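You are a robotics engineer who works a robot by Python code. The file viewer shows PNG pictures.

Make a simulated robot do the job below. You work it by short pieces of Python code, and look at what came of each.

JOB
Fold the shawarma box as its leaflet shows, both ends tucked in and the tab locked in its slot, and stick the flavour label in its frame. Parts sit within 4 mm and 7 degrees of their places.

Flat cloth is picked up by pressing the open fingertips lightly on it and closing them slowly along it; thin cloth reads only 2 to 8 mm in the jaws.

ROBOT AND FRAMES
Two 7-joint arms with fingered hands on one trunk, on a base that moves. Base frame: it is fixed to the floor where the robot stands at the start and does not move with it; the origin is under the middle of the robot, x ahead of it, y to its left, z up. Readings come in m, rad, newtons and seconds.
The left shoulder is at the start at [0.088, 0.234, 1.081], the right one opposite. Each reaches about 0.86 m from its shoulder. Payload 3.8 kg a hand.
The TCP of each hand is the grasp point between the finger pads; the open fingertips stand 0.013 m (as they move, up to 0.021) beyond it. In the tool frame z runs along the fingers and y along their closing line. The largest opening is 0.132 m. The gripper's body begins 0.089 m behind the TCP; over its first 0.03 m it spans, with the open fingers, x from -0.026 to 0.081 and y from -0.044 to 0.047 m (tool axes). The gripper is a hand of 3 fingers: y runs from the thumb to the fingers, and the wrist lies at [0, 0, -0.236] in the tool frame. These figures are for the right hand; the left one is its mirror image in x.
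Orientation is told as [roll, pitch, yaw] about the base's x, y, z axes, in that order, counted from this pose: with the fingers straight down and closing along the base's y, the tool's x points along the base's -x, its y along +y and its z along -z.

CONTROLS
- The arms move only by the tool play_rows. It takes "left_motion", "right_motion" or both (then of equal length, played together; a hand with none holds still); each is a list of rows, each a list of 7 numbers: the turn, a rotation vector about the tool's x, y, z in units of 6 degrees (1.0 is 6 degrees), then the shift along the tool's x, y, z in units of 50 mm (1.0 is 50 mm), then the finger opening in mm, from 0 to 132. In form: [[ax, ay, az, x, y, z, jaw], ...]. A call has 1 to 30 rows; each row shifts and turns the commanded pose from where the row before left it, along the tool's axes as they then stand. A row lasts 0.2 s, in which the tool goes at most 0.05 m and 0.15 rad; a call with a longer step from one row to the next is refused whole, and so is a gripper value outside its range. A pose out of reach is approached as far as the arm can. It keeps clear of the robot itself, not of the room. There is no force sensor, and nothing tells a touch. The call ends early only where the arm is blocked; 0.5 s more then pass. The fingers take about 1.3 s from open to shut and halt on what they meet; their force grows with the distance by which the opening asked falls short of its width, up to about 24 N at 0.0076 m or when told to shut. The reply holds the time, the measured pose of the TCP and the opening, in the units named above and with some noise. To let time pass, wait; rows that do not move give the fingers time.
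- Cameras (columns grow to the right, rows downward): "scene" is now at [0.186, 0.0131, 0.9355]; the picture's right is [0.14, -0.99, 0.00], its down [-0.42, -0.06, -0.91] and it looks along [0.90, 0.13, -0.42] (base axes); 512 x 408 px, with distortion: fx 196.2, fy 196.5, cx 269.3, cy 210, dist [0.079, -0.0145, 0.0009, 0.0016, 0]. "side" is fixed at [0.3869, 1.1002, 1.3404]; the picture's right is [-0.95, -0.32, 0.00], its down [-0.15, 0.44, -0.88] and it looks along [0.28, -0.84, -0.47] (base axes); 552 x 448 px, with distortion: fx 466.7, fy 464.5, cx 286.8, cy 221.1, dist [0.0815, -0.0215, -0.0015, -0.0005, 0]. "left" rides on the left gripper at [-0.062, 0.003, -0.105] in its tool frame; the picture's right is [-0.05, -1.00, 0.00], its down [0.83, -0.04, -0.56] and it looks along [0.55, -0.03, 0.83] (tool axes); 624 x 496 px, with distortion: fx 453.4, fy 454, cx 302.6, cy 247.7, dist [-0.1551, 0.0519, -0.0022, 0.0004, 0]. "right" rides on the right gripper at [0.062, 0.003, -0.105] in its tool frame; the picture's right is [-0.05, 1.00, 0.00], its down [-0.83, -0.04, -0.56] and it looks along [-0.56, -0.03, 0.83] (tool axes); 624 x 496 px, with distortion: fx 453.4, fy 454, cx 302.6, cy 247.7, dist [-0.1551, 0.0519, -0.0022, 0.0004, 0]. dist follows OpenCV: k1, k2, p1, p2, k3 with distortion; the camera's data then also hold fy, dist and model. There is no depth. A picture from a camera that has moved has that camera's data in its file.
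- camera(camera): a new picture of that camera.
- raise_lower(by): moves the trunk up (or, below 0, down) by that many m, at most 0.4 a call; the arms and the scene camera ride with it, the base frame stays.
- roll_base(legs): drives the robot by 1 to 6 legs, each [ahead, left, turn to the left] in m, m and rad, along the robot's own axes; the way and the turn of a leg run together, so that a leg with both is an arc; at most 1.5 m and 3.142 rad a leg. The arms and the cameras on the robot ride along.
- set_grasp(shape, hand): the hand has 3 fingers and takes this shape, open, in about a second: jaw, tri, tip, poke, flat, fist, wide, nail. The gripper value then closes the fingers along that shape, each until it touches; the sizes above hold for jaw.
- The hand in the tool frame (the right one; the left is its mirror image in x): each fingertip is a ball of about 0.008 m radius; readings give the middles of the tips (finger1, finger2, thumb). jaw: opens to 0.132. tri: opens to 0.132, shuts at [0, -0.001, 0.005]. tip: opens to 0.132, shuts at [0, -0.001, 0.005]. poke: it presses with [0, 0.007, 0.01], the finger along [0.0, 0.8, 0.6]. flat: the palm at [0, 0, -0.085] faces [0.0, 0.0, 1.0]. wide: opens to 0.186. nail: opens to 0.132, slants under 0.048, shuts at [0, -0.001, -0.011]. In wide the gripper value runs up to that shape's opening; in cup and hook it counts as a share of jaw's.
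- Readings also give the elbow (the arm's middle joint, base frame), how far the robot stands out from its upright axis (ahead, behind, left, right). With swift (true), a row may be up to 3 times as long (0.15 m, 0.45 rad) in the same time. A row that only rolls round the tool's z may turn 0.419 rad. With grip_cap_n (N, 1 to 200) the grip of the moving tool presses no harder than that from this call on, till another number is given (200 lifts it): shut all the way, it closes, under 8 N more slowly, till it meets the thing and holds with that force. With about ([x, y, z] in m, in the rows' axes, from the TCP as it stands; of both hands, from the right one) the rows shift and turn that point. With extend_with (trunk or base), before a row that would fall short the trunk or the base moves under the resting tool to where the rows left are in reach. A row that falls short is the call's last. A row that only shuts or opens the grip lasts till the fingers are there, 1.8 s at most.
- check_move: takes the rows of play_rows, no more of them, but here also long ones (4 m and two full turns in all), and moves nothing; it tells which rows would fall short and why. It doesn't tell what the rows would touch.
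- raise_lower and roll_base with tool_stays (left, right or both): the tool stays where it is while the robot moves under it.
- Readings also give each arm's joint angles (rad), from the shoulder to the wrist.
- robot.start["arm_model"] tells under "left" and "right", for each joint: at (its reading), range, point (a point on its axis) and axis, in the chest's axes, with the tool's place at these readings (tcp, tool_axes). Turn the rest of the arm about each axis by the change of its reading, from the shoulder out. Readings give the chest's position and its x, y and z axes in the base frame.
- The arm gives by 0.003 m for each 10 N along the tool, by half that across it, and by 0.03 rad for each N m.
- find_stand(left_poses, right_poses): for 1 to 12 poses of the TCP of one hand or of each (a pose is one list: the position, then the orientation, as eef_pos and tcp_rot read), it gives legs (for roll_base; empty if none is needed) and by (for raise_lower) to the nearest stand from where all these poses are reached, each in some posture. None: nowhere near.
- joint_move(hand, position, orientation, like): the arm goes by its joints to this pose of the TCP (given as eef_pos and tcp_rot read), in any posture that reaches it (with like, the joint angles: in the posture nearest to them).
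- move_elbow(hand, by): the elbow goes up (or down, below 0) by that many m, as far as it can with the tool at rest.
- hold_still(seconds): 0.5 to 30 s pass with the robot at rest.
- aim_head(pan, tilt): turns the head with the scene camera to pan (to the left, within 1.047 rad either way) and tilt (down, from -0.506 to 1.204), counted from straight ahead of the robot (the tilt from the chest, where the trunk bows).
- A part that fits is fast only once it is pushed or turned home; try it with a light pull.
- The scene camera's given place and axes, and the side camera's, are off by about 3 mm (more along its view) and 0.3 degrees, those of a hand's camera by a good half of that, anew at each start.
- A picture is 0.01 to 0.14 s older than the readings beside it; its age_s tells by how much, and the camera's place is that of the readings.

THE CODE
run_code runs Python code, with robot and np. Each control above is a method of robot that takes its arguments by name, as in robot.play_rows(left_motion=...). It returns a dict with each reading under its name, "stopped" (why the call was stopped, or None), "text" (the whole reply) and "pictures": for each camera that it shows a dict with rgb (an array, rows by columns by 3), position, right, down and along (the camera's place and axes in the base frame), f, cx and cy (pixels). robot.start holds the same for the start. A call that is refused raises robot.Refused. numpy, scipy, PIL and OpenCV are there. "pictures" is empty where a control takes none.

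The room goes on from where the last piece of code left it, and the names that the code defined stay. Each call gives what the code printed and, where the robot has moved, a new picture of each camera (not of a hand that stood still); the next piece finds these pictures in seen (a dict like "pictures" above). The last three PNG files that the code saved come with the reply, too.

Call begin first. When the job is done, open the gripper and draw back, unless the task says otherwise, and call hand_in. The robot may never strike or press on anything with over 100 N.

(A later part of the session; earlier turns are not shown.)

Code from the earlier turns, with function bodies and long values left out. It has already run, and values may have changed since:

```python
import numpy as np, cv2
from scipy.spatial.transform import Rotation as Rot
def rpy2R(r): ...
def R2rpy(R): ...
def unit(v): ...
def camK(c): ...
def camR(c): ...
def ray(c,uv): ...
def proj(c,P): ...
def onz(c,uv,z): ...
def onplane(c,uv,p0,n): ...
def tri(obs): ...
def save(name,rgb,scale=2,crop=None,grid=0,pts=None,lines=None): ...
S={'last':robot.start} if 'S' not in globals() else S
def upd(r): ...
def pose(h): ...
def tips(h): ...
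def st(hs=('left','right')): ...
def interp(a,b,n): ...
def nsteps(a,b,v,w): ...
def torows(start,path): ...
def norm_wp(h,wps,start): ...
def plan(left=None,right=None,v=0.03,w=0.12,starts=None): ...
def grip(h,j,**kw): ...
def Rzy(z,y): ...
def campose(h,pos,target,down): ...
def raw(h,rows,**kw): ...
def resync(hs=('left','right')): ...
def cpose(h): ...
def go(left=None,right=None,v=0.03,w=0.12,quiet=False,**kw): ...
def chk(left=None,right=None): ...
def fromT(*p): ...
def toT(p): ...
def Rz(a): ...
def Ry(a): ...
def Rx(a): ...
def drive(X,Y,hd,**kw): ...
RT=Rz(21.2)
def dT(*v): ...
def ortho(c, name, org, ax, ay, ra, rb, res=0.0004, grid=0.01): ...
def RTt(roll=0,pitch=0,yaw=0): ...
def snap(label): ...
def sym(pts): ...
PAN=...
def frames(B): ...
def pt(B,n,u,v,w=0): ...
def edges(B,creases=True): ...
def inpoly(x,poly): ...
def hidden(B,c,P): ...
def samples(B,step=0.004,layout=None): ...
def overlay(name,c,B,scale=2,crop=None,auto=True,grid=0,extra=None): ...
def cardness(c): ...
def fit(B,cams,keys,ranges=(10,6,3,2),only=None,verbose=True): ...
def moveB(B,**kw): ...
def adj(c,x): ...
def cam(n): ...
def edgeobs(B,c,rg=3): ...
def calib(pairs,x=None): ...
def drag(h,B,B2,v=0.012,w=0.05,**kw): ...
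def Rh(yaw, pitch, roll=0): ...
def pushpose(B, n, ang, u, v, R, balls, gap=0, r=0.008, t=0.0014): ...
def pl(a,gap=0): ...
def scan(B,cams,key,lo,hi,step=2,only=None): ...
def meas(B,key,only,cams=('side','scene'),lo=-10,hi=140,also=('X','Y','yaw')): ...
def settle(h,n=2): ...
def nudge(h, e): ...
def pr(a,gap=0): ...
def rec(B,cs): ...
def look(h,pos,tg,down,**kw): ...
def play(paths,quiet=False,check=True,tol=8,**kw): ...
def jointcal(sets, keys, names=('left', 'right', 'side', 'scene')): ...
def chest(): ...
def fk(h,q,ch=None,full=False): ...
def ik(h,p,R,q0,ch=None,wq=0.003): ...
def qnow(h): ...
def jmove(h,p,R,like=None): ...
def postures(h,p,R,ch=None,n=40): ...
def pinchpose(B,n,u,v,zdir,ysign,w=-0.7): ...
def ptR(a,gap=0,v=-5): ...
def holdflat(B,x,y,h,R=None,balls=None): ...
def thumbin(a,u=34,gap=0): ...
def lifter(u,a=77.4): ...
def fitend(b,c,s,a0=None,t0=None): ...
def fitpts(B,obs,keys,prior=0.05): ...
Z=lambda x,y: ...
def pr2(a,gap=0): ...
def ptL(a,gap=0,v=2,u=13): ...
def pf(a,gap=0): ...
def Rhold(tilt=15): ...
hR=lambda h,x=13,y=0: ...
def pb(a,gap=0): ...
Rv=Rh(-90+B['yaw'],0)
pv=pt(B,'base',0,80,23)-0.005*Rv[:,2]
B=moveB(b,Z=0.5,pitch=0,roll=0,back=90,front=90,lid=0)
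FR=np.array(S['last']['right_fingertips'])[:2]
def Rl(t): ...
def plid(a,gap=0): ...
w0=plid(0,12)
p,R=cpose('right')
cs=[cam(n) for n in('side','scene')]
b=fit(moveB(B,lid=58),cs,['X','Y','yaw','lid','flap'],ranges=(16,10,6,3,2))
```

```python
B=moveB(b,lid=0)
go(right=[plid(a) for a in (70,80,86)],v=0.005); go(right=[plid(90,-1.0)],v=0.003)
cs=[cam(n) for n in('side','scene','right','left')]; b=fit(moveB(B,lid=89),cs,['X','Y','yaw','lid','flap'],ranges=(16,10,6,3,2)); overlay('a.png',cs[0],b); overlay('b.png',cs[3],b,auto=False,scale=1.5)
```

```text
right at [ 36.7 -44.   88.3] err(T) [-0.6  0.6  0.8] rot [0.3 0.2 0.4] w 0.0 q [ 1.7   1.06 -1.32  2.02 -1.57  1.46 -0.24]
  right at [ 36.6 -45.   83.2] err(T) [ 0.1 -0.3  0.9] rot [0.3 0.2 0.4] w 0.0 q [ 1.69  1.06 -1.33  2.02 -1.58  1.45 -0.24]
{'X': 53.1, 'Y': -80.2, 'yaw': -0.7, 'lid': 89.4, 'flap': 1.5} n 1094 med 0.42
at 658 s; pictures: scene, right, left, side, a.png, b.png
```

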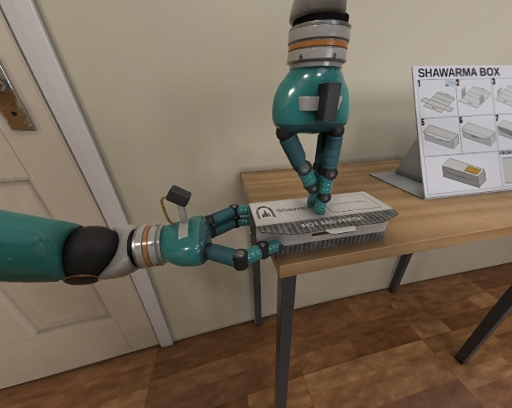

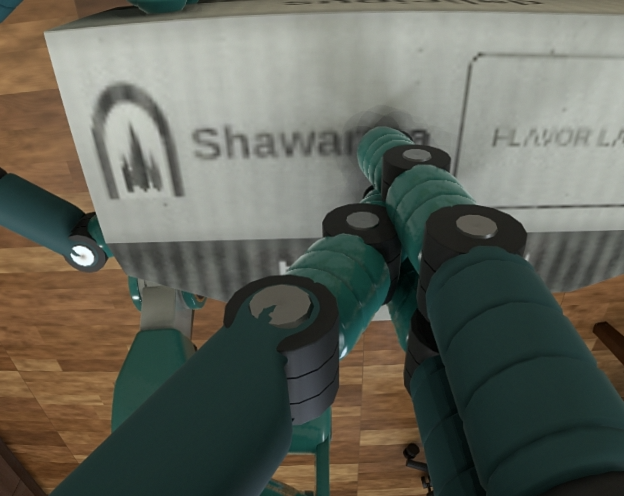

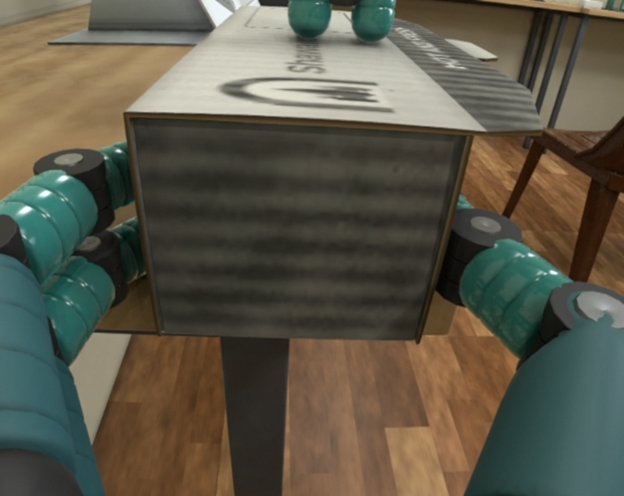

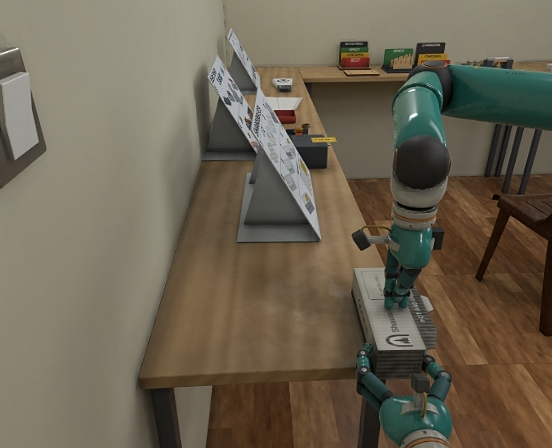

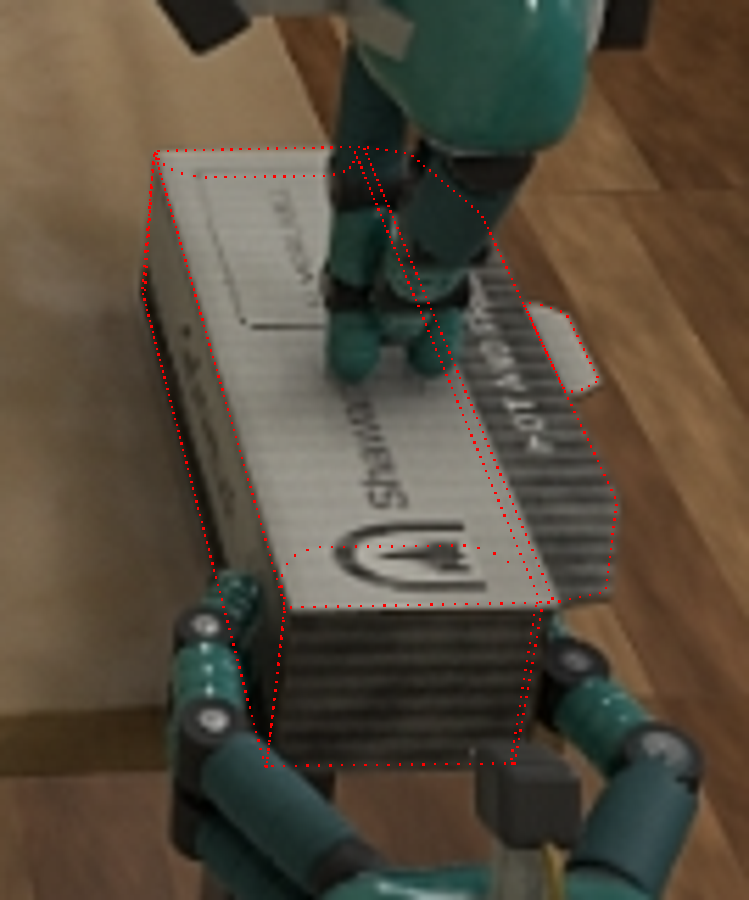

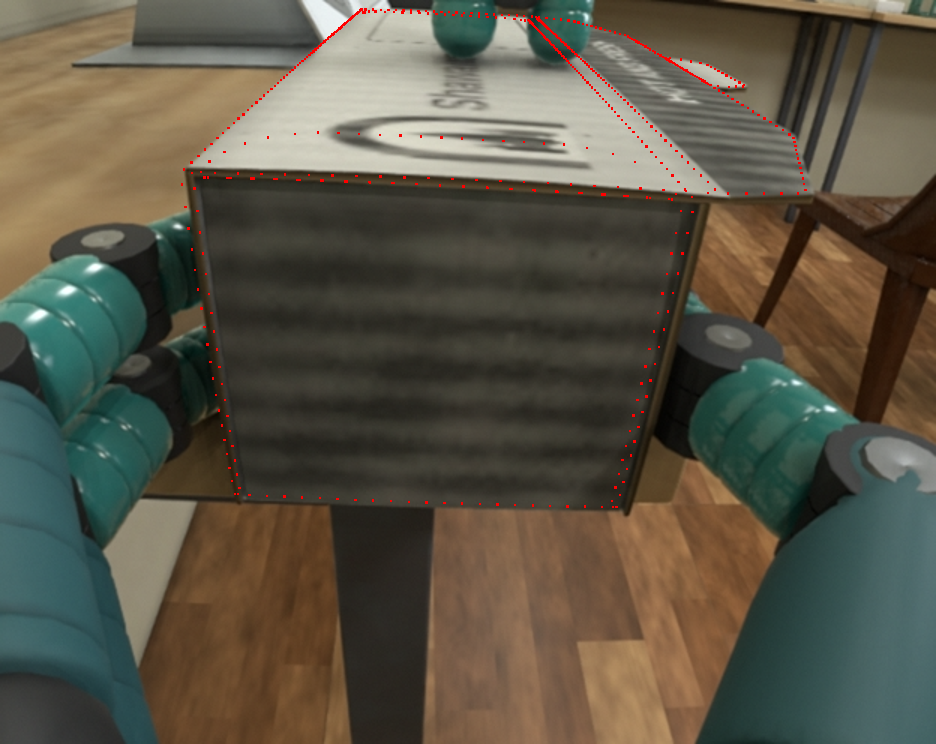

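```python
B=b; robot.hold_still(seconds=10)
p,R=cpose('right'); go(right=[(p+[0,0,0.03],)],v=0.006); go(right=[(p+[0,0,0.085],)])
cs=[cam(n) for n in('side','scene','right','left')]; b=fit(moveB(B,lid=69),cs,['X','Y','yaw','lid','flap'],ranges=(16,10,6,3,2)); overlay('a.png',cs[2],b,auto=False,scale=1.5); cFrame=cs[2]; bFrame=dict(b)
go(right=[(fromT(0.02,-0.08,0.17),RTt(yaw=-90))])
upd(robot.set_grasp(shape='jaw',hand='right')); grip('right',48,grip_cap_n=200); print(S['last']['right_fingertips']); st()
```

```text
right at [ 35.7 -43.5 113.6] err(T) [-0.8  1.1  1.3] rot [0.2 0.  0.3] w 0.0 q [ 1.74  1.08 -1.31  2.02 -1.52  1.48 -0.24]
  right at [ 35.3 -43.  169.9] err(T) [-1.1  1.6  2.6] rot [0.2 0.  0.3] w 0.0 q [ 1.83  1.1  -1.24  2.01 -1.4   1.57 -0.25]
{'X': 54.0, 'Y': -79.7, 'yaw': -0.3, 'lid': 69.5, 'flap': 2.5} n 1006 med 0.32
  right at [ 20.  -80.7 169.7] err(T) [-0.  -0.7 -0.3] rot [ 0.1 -0.2  0.2] w 0.0 q [ 1.75  1.22 -1.15  2.1  -1.4   1.61 -1.84]
[[0.0129, 0.0301, 0.0051], [-0.0124, 0.0297, 0.0054], [-0.0001, -0.0318, 0.0043]]
left [0.3994, 0.5429, 0.8244] [-17.6 -89.9 -52.2] w 0.0635 jaw q [1.379, 0.702, -1.714, 1.417, 0.611, 0.759, 2.066] elb [0.1366, 0.9113, 1.0109]
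right [0.3987, 0.4512, 0.9698] [  0.2   0.1 -68.8] w 0.0448 jaw q [1.751, 1.216, -1.152, 2.103, -1.4, 1.607, -1.843] elb [0.3969, 0.1538, 1.1905]
t 676.6 base [-0.0488, 0.4638, 0.379] chest [-0.0311, 0.4654, 1.1363] trunk [-0.433, 0.048]
at 677 s; pictures: scene, right, left, side, a.png
```

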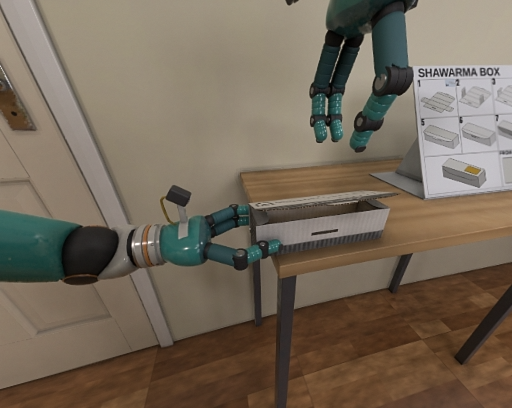

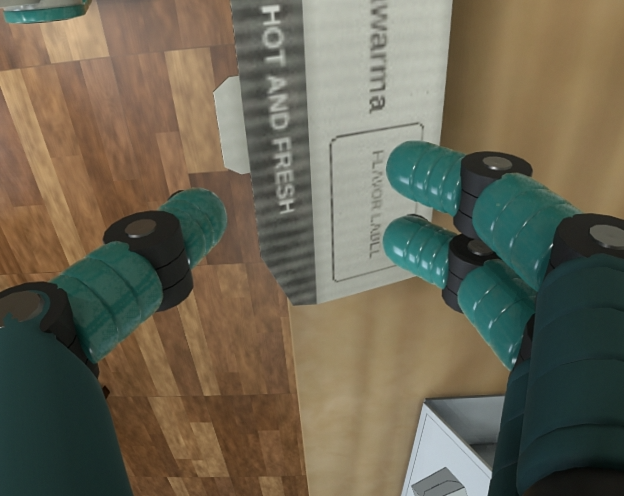

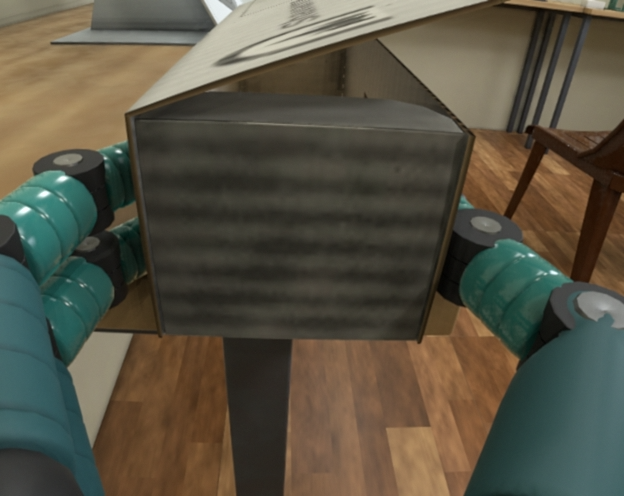

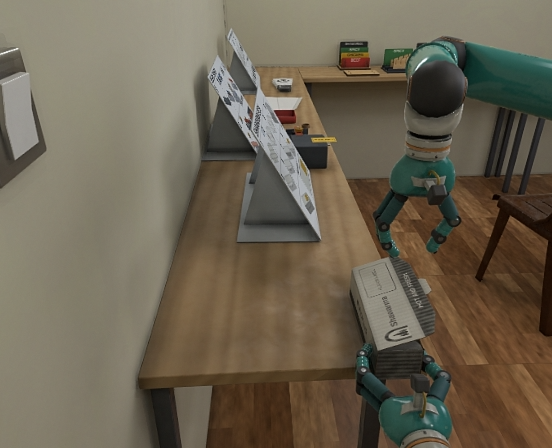

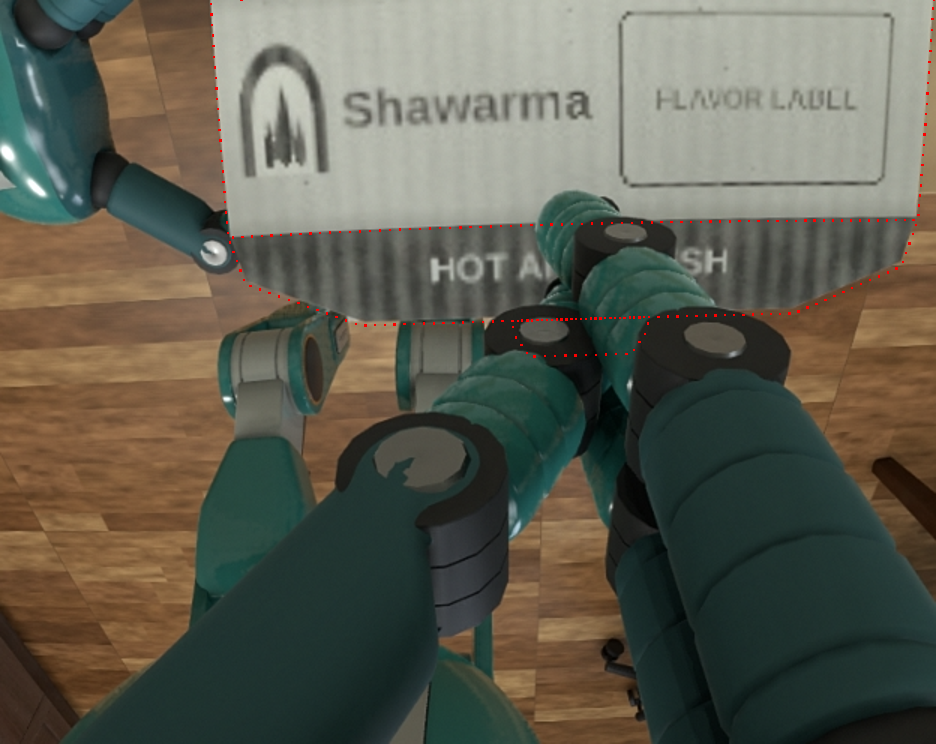

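```python
B=b
pL_,RL_=frames(bFrame)['lid']
_=ortho(cFrame,'c.png',pL_-0.0007*RL_[:,2],RL_[:,1]*(1 if (RT.T@RL_[:,1])[1]<0 else -1),-RL_[:,0],(-0.115,0.115),(-0.08,0.005),0.0002,0.005)
TP=np.array(S['last']['right_fingertips']); Fm=TP[:2].mean(0); Tm=TP[2]; Dv=Fm-Tm; DD=np.hypot(Dv[1],Dv[2]); print(DD)
def twoball(B,Tp,lid=None,press=1.5,y=0):
    # thumb ball at Tp (world); finger balls on the lid's outer face, behind it
    b=B if lid is None else moveB(B,lid=lid); p,Q=frames(b)['lid']
    t=(Tp-p)@Q; wf=-(8.7-press)/1000; du=np.sqrt(DD**2-(wf-t[2])**2)
    Fp=p+Q@np.array([t[0]-du,t[1],wf]); yv=unit(Fp-Tp); xv=Q[:,1]; zv=np.cross(xv,yv)
    if zv@Q[:,2]<0: xv=-xv; zv=-zv
    R=np.column_stack([xv,yv,zv])@Rot.from_rotvec([-np.arctan2(Dv[2],Dv[1]),0,0]).as_matrix()
    return (Tp-R@Tm,R)
def tabT(B,a,fl,lid=90,u=8.3,gap=0): return pt(moveB(B,lid=lid,flap=fl,tab=a),'tab',u,0,-(8.7+gap))
ws=[twoball(B,tabT(B,0,2,L,gap=4),L,press=pr_) for L,pr_ in ((69,-15),(69,0),(75,0),(82,0),(88,0),(90,1.5))]
for w in ws: print(toT(w[0])*1000,RT.T@w[1][:,2])
chk(right=ws+[twoball(B,tabT(B,60,15),90),twoball(B,tabT(B,115,20),90),twoball(B,pt(moveB(B,lid=90,flap=90),'flap',24,0,-8.7),90)])
```

```text
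0.061707313180854026
[ 23.3395 -79.3719 107.1589] [-0.1498  0.0009 -0.9887]
[ 22.2614 -79.3657  99.409 ] [-0.3847  0.0022 -0.9231]
[ 18.343  -79.3429  92.3605] [-0.2861  0.0017 -0.9582]
[ 14.7323 -79.322   83.674 ] [-0.1672  0.001  -0.9859]
[ 12.4999 -79.309   75.9247] [-0.0632  0.0004 -0.998 ]
[ 12.0107 -79.3062  72.5171] [-0.0527  0.0003 -0.9986]
every row is in reach
right fingertips at the last pose, as now bent (base frame): [[0.433, 0.478, 0.866], [0.441, 0.456, 0.866], [0.387, 0.448, 0.835]]
at 677 s; pictures: scene, side, c.png
```

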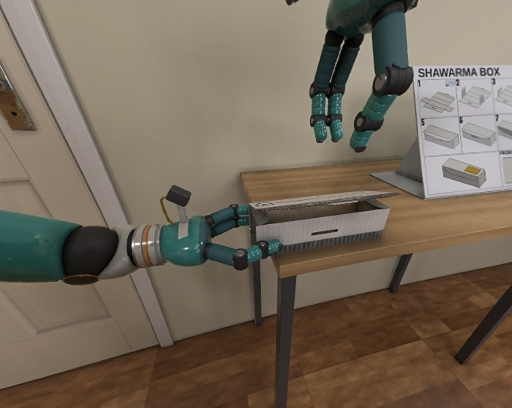

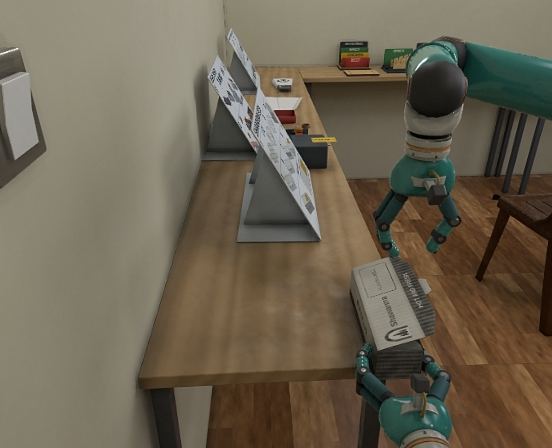

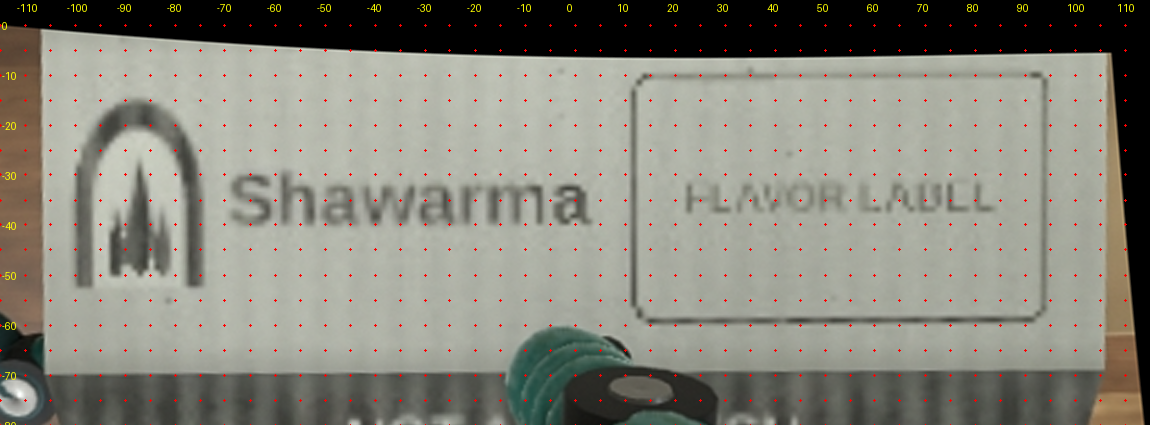

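```python
go(right=[(ws[0][0]+[0,0,0.02],ws[0][1]),ws[0]],v=0.015); go(right=ws[1:],v=0.004,w=0.05)
def look3(b,keys=('X','Y','yaw','lid','flap','tab'),**kw):
    cs=[cam(n) for n in('right','left','side','scene')]; b=fit(moveB(b,**kw),cs,list(keys),ranges=(12,8,5,3,2))
    overlay('a.png',cs[0],b,auto=False,scale=2.5,crop=(60,0,460,340)); overlay('b.png',cs[1],b,auto=False,scale=4,crop=(380,0,624,200),extra=tips('right')); return b,cs
b,cs=look3(B,lid=90); print(toT(tips('right'))*1000)
```

```text
right at [ 23.7 -81.1 106. ] err(T) [ 0.4 -1.7 -1.2] rot [-0.1 -0.3  0.3] w 0.0475 q [ 1.64  1.13 -1.22  1.97 -1.42  1.58 -1.93]
  right at [ 10.8 -78.2  74.4] err(T) [-1.3  1.1  1.9] rot [ 0.2 -0.4  0.3] w 0.0481 q [ 1.58  1.15 -1.25  2.1  -1.58  1.48 -1.84]
{'X': 53.9, 'Y': -78.5, 'yaw': 0.1, 'lid': 88.3, 'flap': 9.7, 'tab': -24.0} n 921 med 0.38
[[ 42.7998 -65.7993  67.6896]
 [ 42.2114 -90.1012  68.5428]
 [-22.8168 -77.8305  71.3081]]
at 681 s; pictures: scene, right, left, side, a.png, b.png
```

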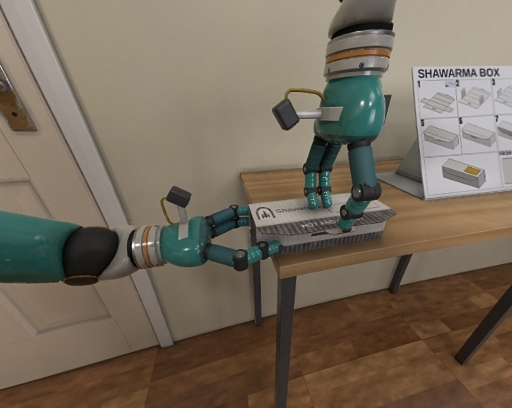

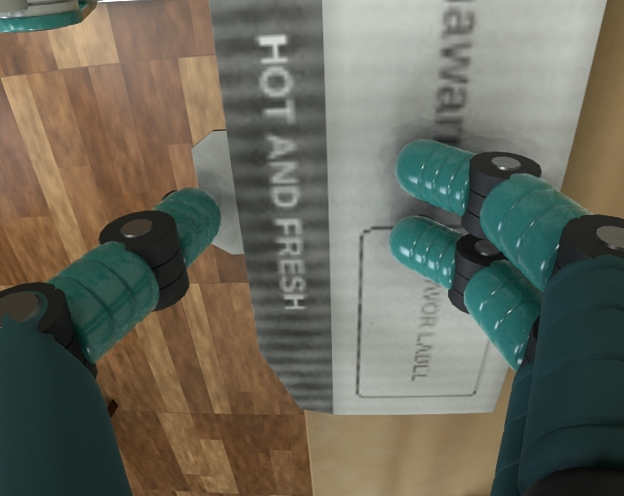

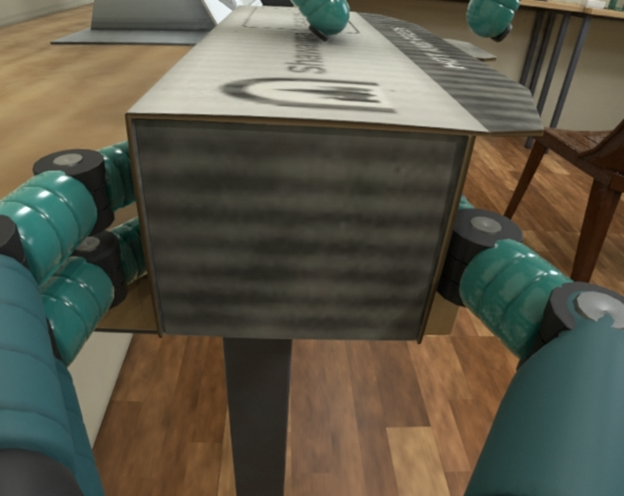

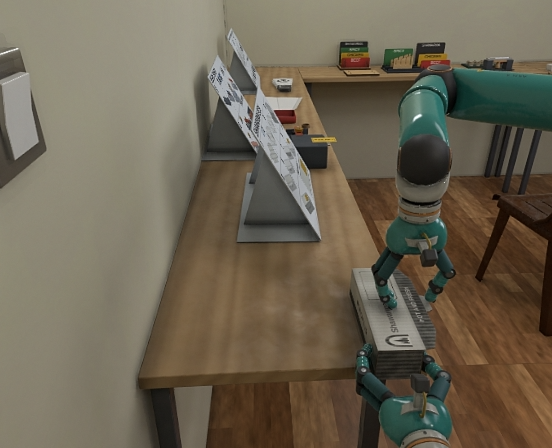

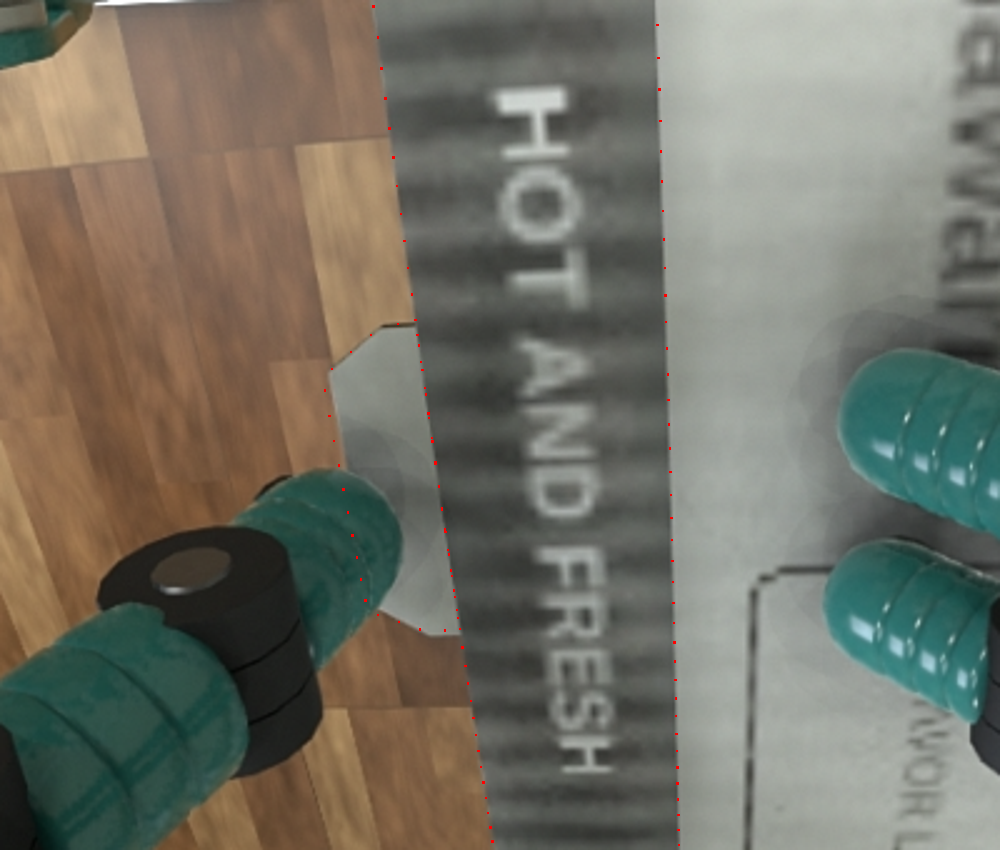

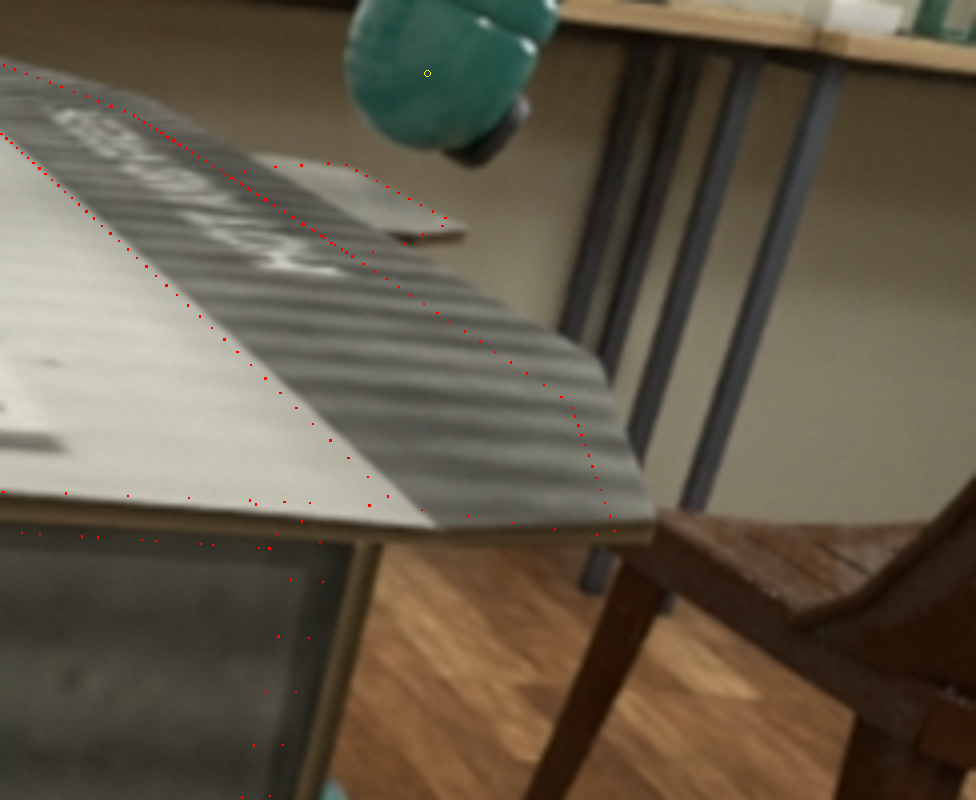

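```python
cl=cs[1]; save('a.png',cl,3,(100,0,560,360),grid=20)
```

```text
at 681 s; pictures: a.png
```

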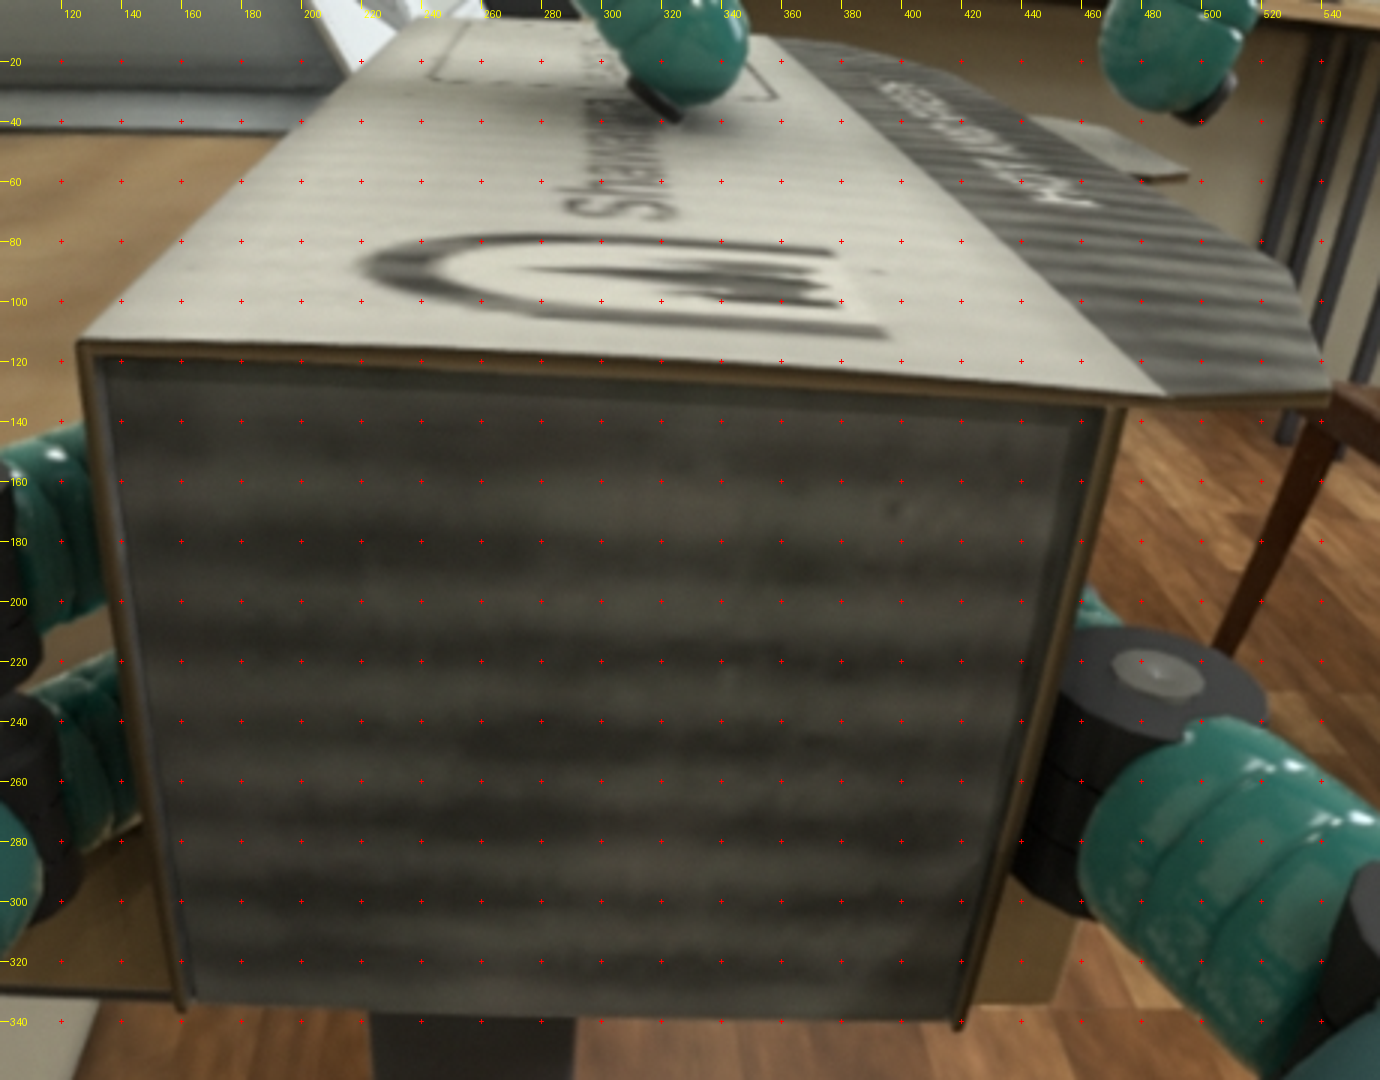

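```python
obs=[(cl,('back',0,107,0),(159.5,336.5)),(cl,('front',0,-107,0),(419,342.5)),(cl,('back',58,107,0),(127.5,115.5)),(cl,('front',57.5,-107,0),(471,135.5)),(cl,('lid',70,107,-0.7),(489,131.5)),(cl,('lid',0,-107,-0.7),(238,5.5)),(cl,('lid',70,-107,-0.7),(357,12)),(cl,('flap',14.5,103,-0.7),(544,127)),(cl,('flap',28.8,68,-0.7),(529,88)),(cl,('tab',11.5,16,-0.7),(496,56))]
BL=fitpts(moveB(B,lid=90,flap=2,tab=0),obs,['X','Y','Z','yaw','pitch','roll','lid','flap','tab','front','back'],prior=0.1)
overlay('a.png',cl,BL,auto=False,scale=3,crop=(100,0,560,360),extra=tips('right'))
def inlid(B,P): p,Q=frames(moveB(B,lid=90))['lid']; return (np.atleast_2d(P)-p)@Q*1000
print(inlid(BL,tips('right')), inlid(B,tips('right')))
print(inlid(BL,onplane(cl,(489,16.5),pt(BL,'lid',0,0),frames(BL)['lid'][1][:,1])))
```

```text
{'X': 52.5, 'Y': -77.9, 'Z': 0.7, 'yaw': 0.3, 'pitch': -0.3, 'roll': 0.4, 'lid': 90.4, 'flap': -1.6, 'tab': 3.0, 'front': 90.5, 'back': 89.7} [ 2.7 -0.1 -2.8  0.5 -0.5 -0.1  0.1 -0.7 -1.7 -0.9 -0.1  0.  -3.3  0.5  0.5  0.8  3.1  0.4  1.6  0.3]
[[ 43.0751  12.6731  -8.7307]
 [ 43.8057 -11.6183  -9.7584]
 [108.76     1.0531 -12.4543]] [[ 44.8281  13.7853  -9.1896]
 [ 45.2755 -10.5196 -10.0428]
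 [110.3738   1.3736 -12.8081]]
[[110.091   -0.     -13.0167]]
at 681 s; pictures: a.png
```

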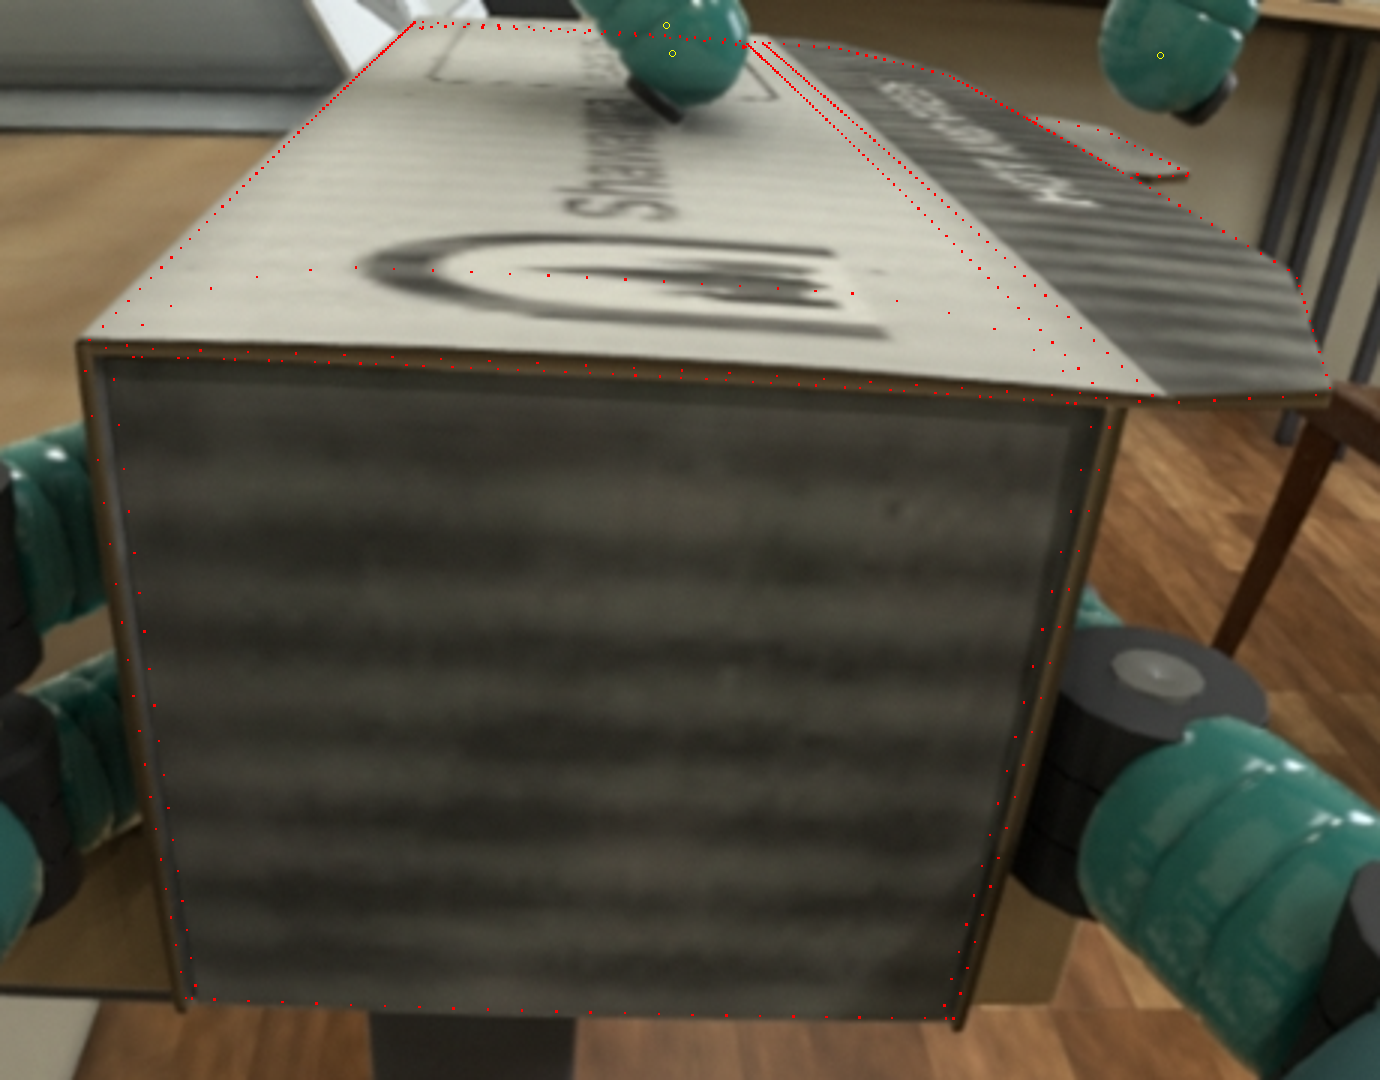

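```python
PAN['base']=(None,None,None,sym([(-34.1,105.5),(34.1,105.5)])); PAN['front']=('base',(-34.1,0),(-1,0),sym([(0,107),(56.9,107)])); PAN['back']=('base',(34.1,0),(1,0),sym([(0,107),(57.6,107)])); SLOT=sym([(26.2,22.2),(31.6,22.2)])
BL=fitpts(moveB(B,lid=90,flap=2,tab=0),[(c,(q[0],{58:57.6,57.5:56.9}.get(q[1],q[1]),q[2],q[3]),uv) for c,q,uv in obs],['X','Y','Z','yaw','pitch','roll','lid','flap','tab','front','back'],prior=0.1)
B=moveB(B,X=53.4,Z=0.9,lid=90,flap=0,tab=0)
TP=np.array(S['last']['right_fingertips']); Fm=TP[:2].mean(0); Tm=TP[2]; Dv=Fm-Tm; DD=np.hypot(Dv[1],Dv[2]); print(DD,TP)
def lookL(BL,**kw):
    cl=cam('left'); b=moveB(BL,**kw); b=fit(b,[cl],['flap','tab'],ranges=(12,8,5,3,2),only=['flap','tab'])
    overlay('b.png',cl,b,auto=False,scale=4,crop=(380,0,624,230),extra=tips('right')); print('tips in lid',np.round(inlid(B,tips('right'))[:,[0,2]],1).tolist()); return b
go(right=[twoball(B,tabT(B,0,0,u=8,gap=2),90,press=0.5),twoball(B,tabT(B,8,6,u=8),90,press=0.5),twoball(B,tabT(B,20,12,u=8),90,press=0.5)],v=0.002,w=0.03)
b=lookL(BL,flap=12,tab=15)
```

```text
{'X': 52.4, 'Y': -78.0, 'Z': 0.9, 'yaw': 0.3, 'pitch': -0.2, 'roll': 0.5, 'lid': 90.0, 'flap': -1.9, 'tab': 2.8, 'front': 90.9, 'back': 90.4} [ 0.4 -1.  -0.4 -0.6 -0.3  0.6 -0.   0.3 -1.8 -1.  -0.  -0.1 -3.3  0.8  0.3  0.7  3.   0.4  1.6  0.3]
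0.06540047782700062 [[ 0.0124  0.0323  0.0053]
 [-0.0119  0.0317  0.0044]
 [ 0.0003 -0.0334  0.0046]]
  right at [  9.7 -80.1  67.8] err(T) [-0.4 -0.4  1.4] rot [ 0.2 -0.4  0.1] w 0.0494 q [ 1.56  1.2  -1.29  2.3  -1.85  1.42 -1.65]
{'flap': 14.0, 'tab': 92.2} n 61 med 0.44
tips in lid [[45.1, -9.6], [43.7, -10.0], [109.8, 1.6]]
at 684 s; pictures: scene, right, left, side, b.png
```

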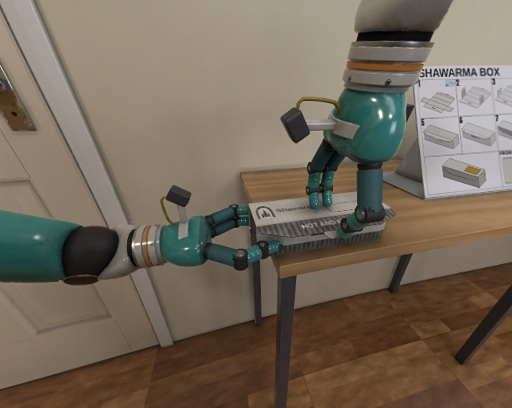

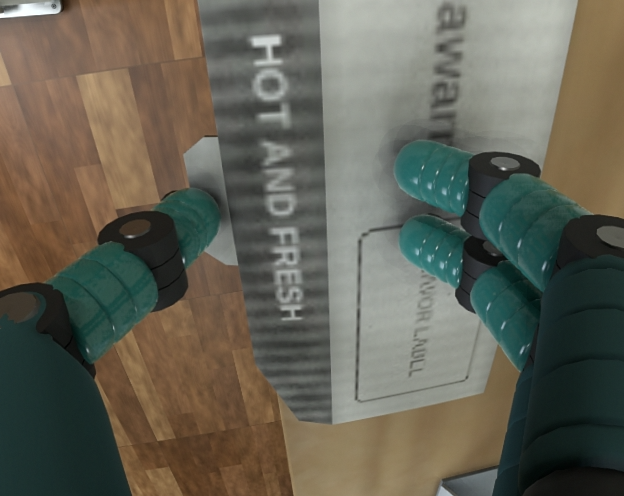

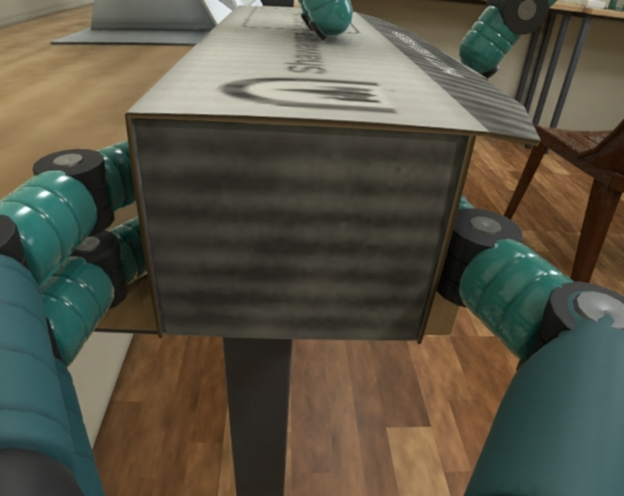

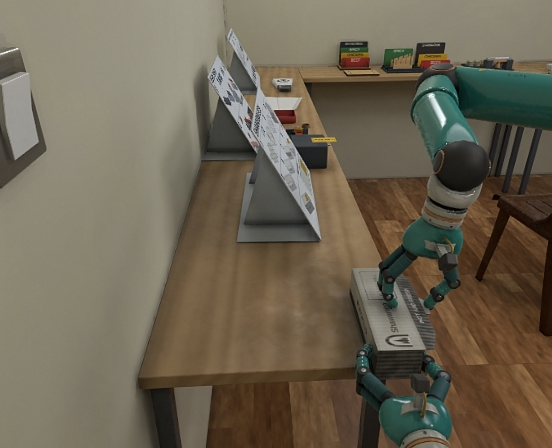

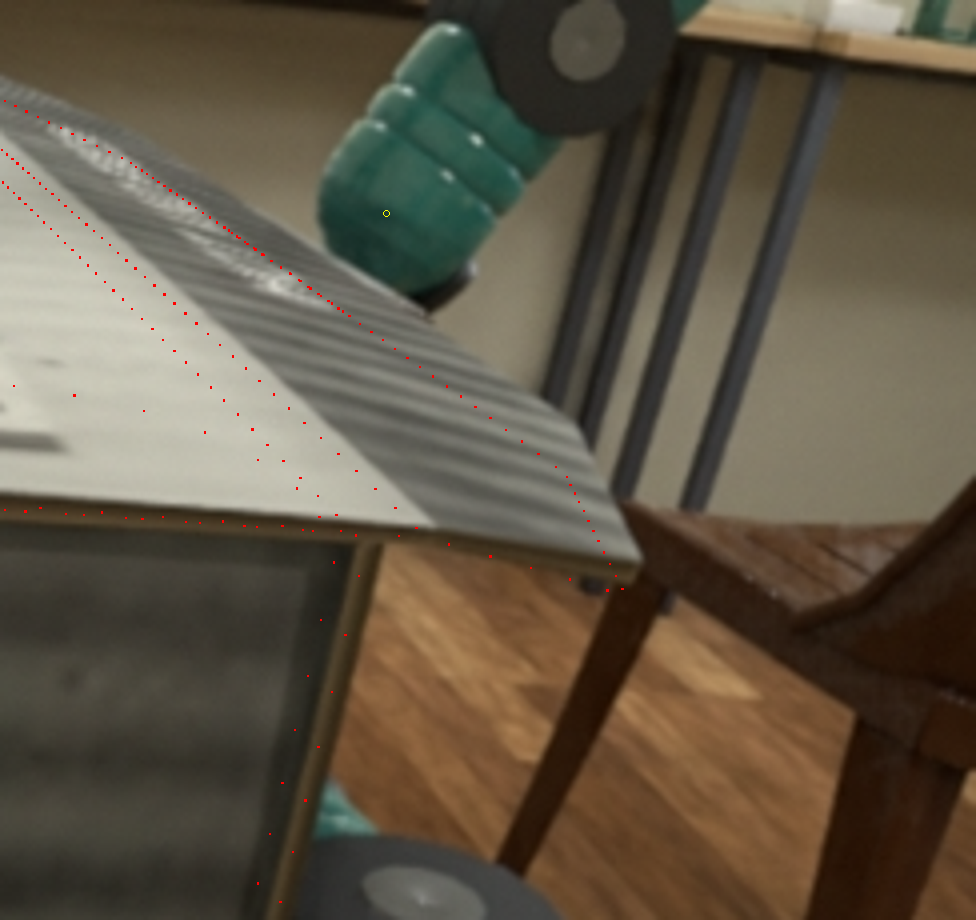

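```python
def lookR(b,show=True,crop=(100,60,360,300),**kw):
    cr=cam('right'); b=fit(moveB(b,**kw),[cr],['X','Y','Z','flap','tab'],ranges=(12,8,5,3,2),only=['lid','flap','tab'])
    if show: overlay('a.png',cr,b,auto=False,scale=4,crop=crop,extra=tips('right'),grid=20)
    print('tips in lid',np.round(inlid(B,tips('right'))[:,[0,2]],1).tolist()); return b,cr
b,cr=lookR(B,flap=10,tab=28)
```

```text
{'X': 53.5, 'Y': -79.4, 'Z': 1.4, 'flap': 10.7, 'tab': 11.3} n 111 med 0.32
tips in lid [[45.1, -9.6], [43.7, -10.0], [109.8, 1.6]]
at 684 s; pictures: a.png
```

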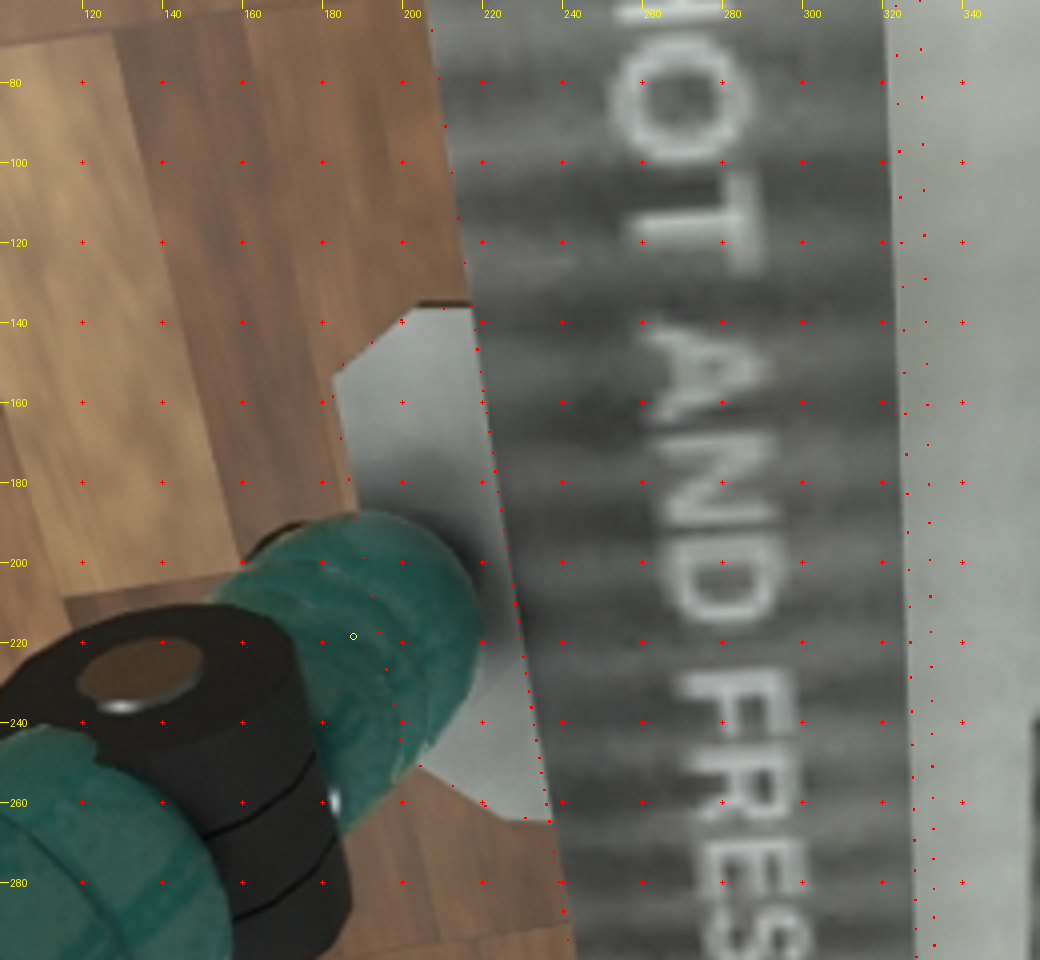

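```python
for a,fl in ((35,17),(55,20)):
    go(right=[twoball(B,tabT(B,a,fl,u=8),90,press=0.5)],v=0.002,w=0.03)
    b,cr=lookR(B,flap=fl,tab=a-8)
```

```text
right at [  7.6 -78.7  63.8] err(T) [-1.5  1.   0.7] rot [-0.2 -0.   0.3] w 0.0467 q [ 1.54  1.2  -1.31  2.38 -1.99  1.43 -1.56]
{'X': 54.5, 'Y': -79.1, 'Z': 0.9, 'flap': 14.9, 'tab': 21.4} n 115 med 0.32
tips in lid [[47.5, -8.6], [49.5, -8.4], [110.8, 8.6]]
  right at [  7.6 -80.3  60.9] err(T) [-1.8 -0.6  0.9] rot [0.1 0.  0.5] w 0.0482 q [ 1.51  1.2  -1.32  2.44 -2.14  1.44 -1.49]
{'X': 54.3, 'Y': -78.4, 'Z': 0.8, 'flap': 17.1, 'tab': 42.3} n 115 med 0.34
tips in lid [[48.0, -8.8], [47.8, -8.4], [109.4, 14.4]]
at 686 s; pictures: scene, right, side, a.png
```

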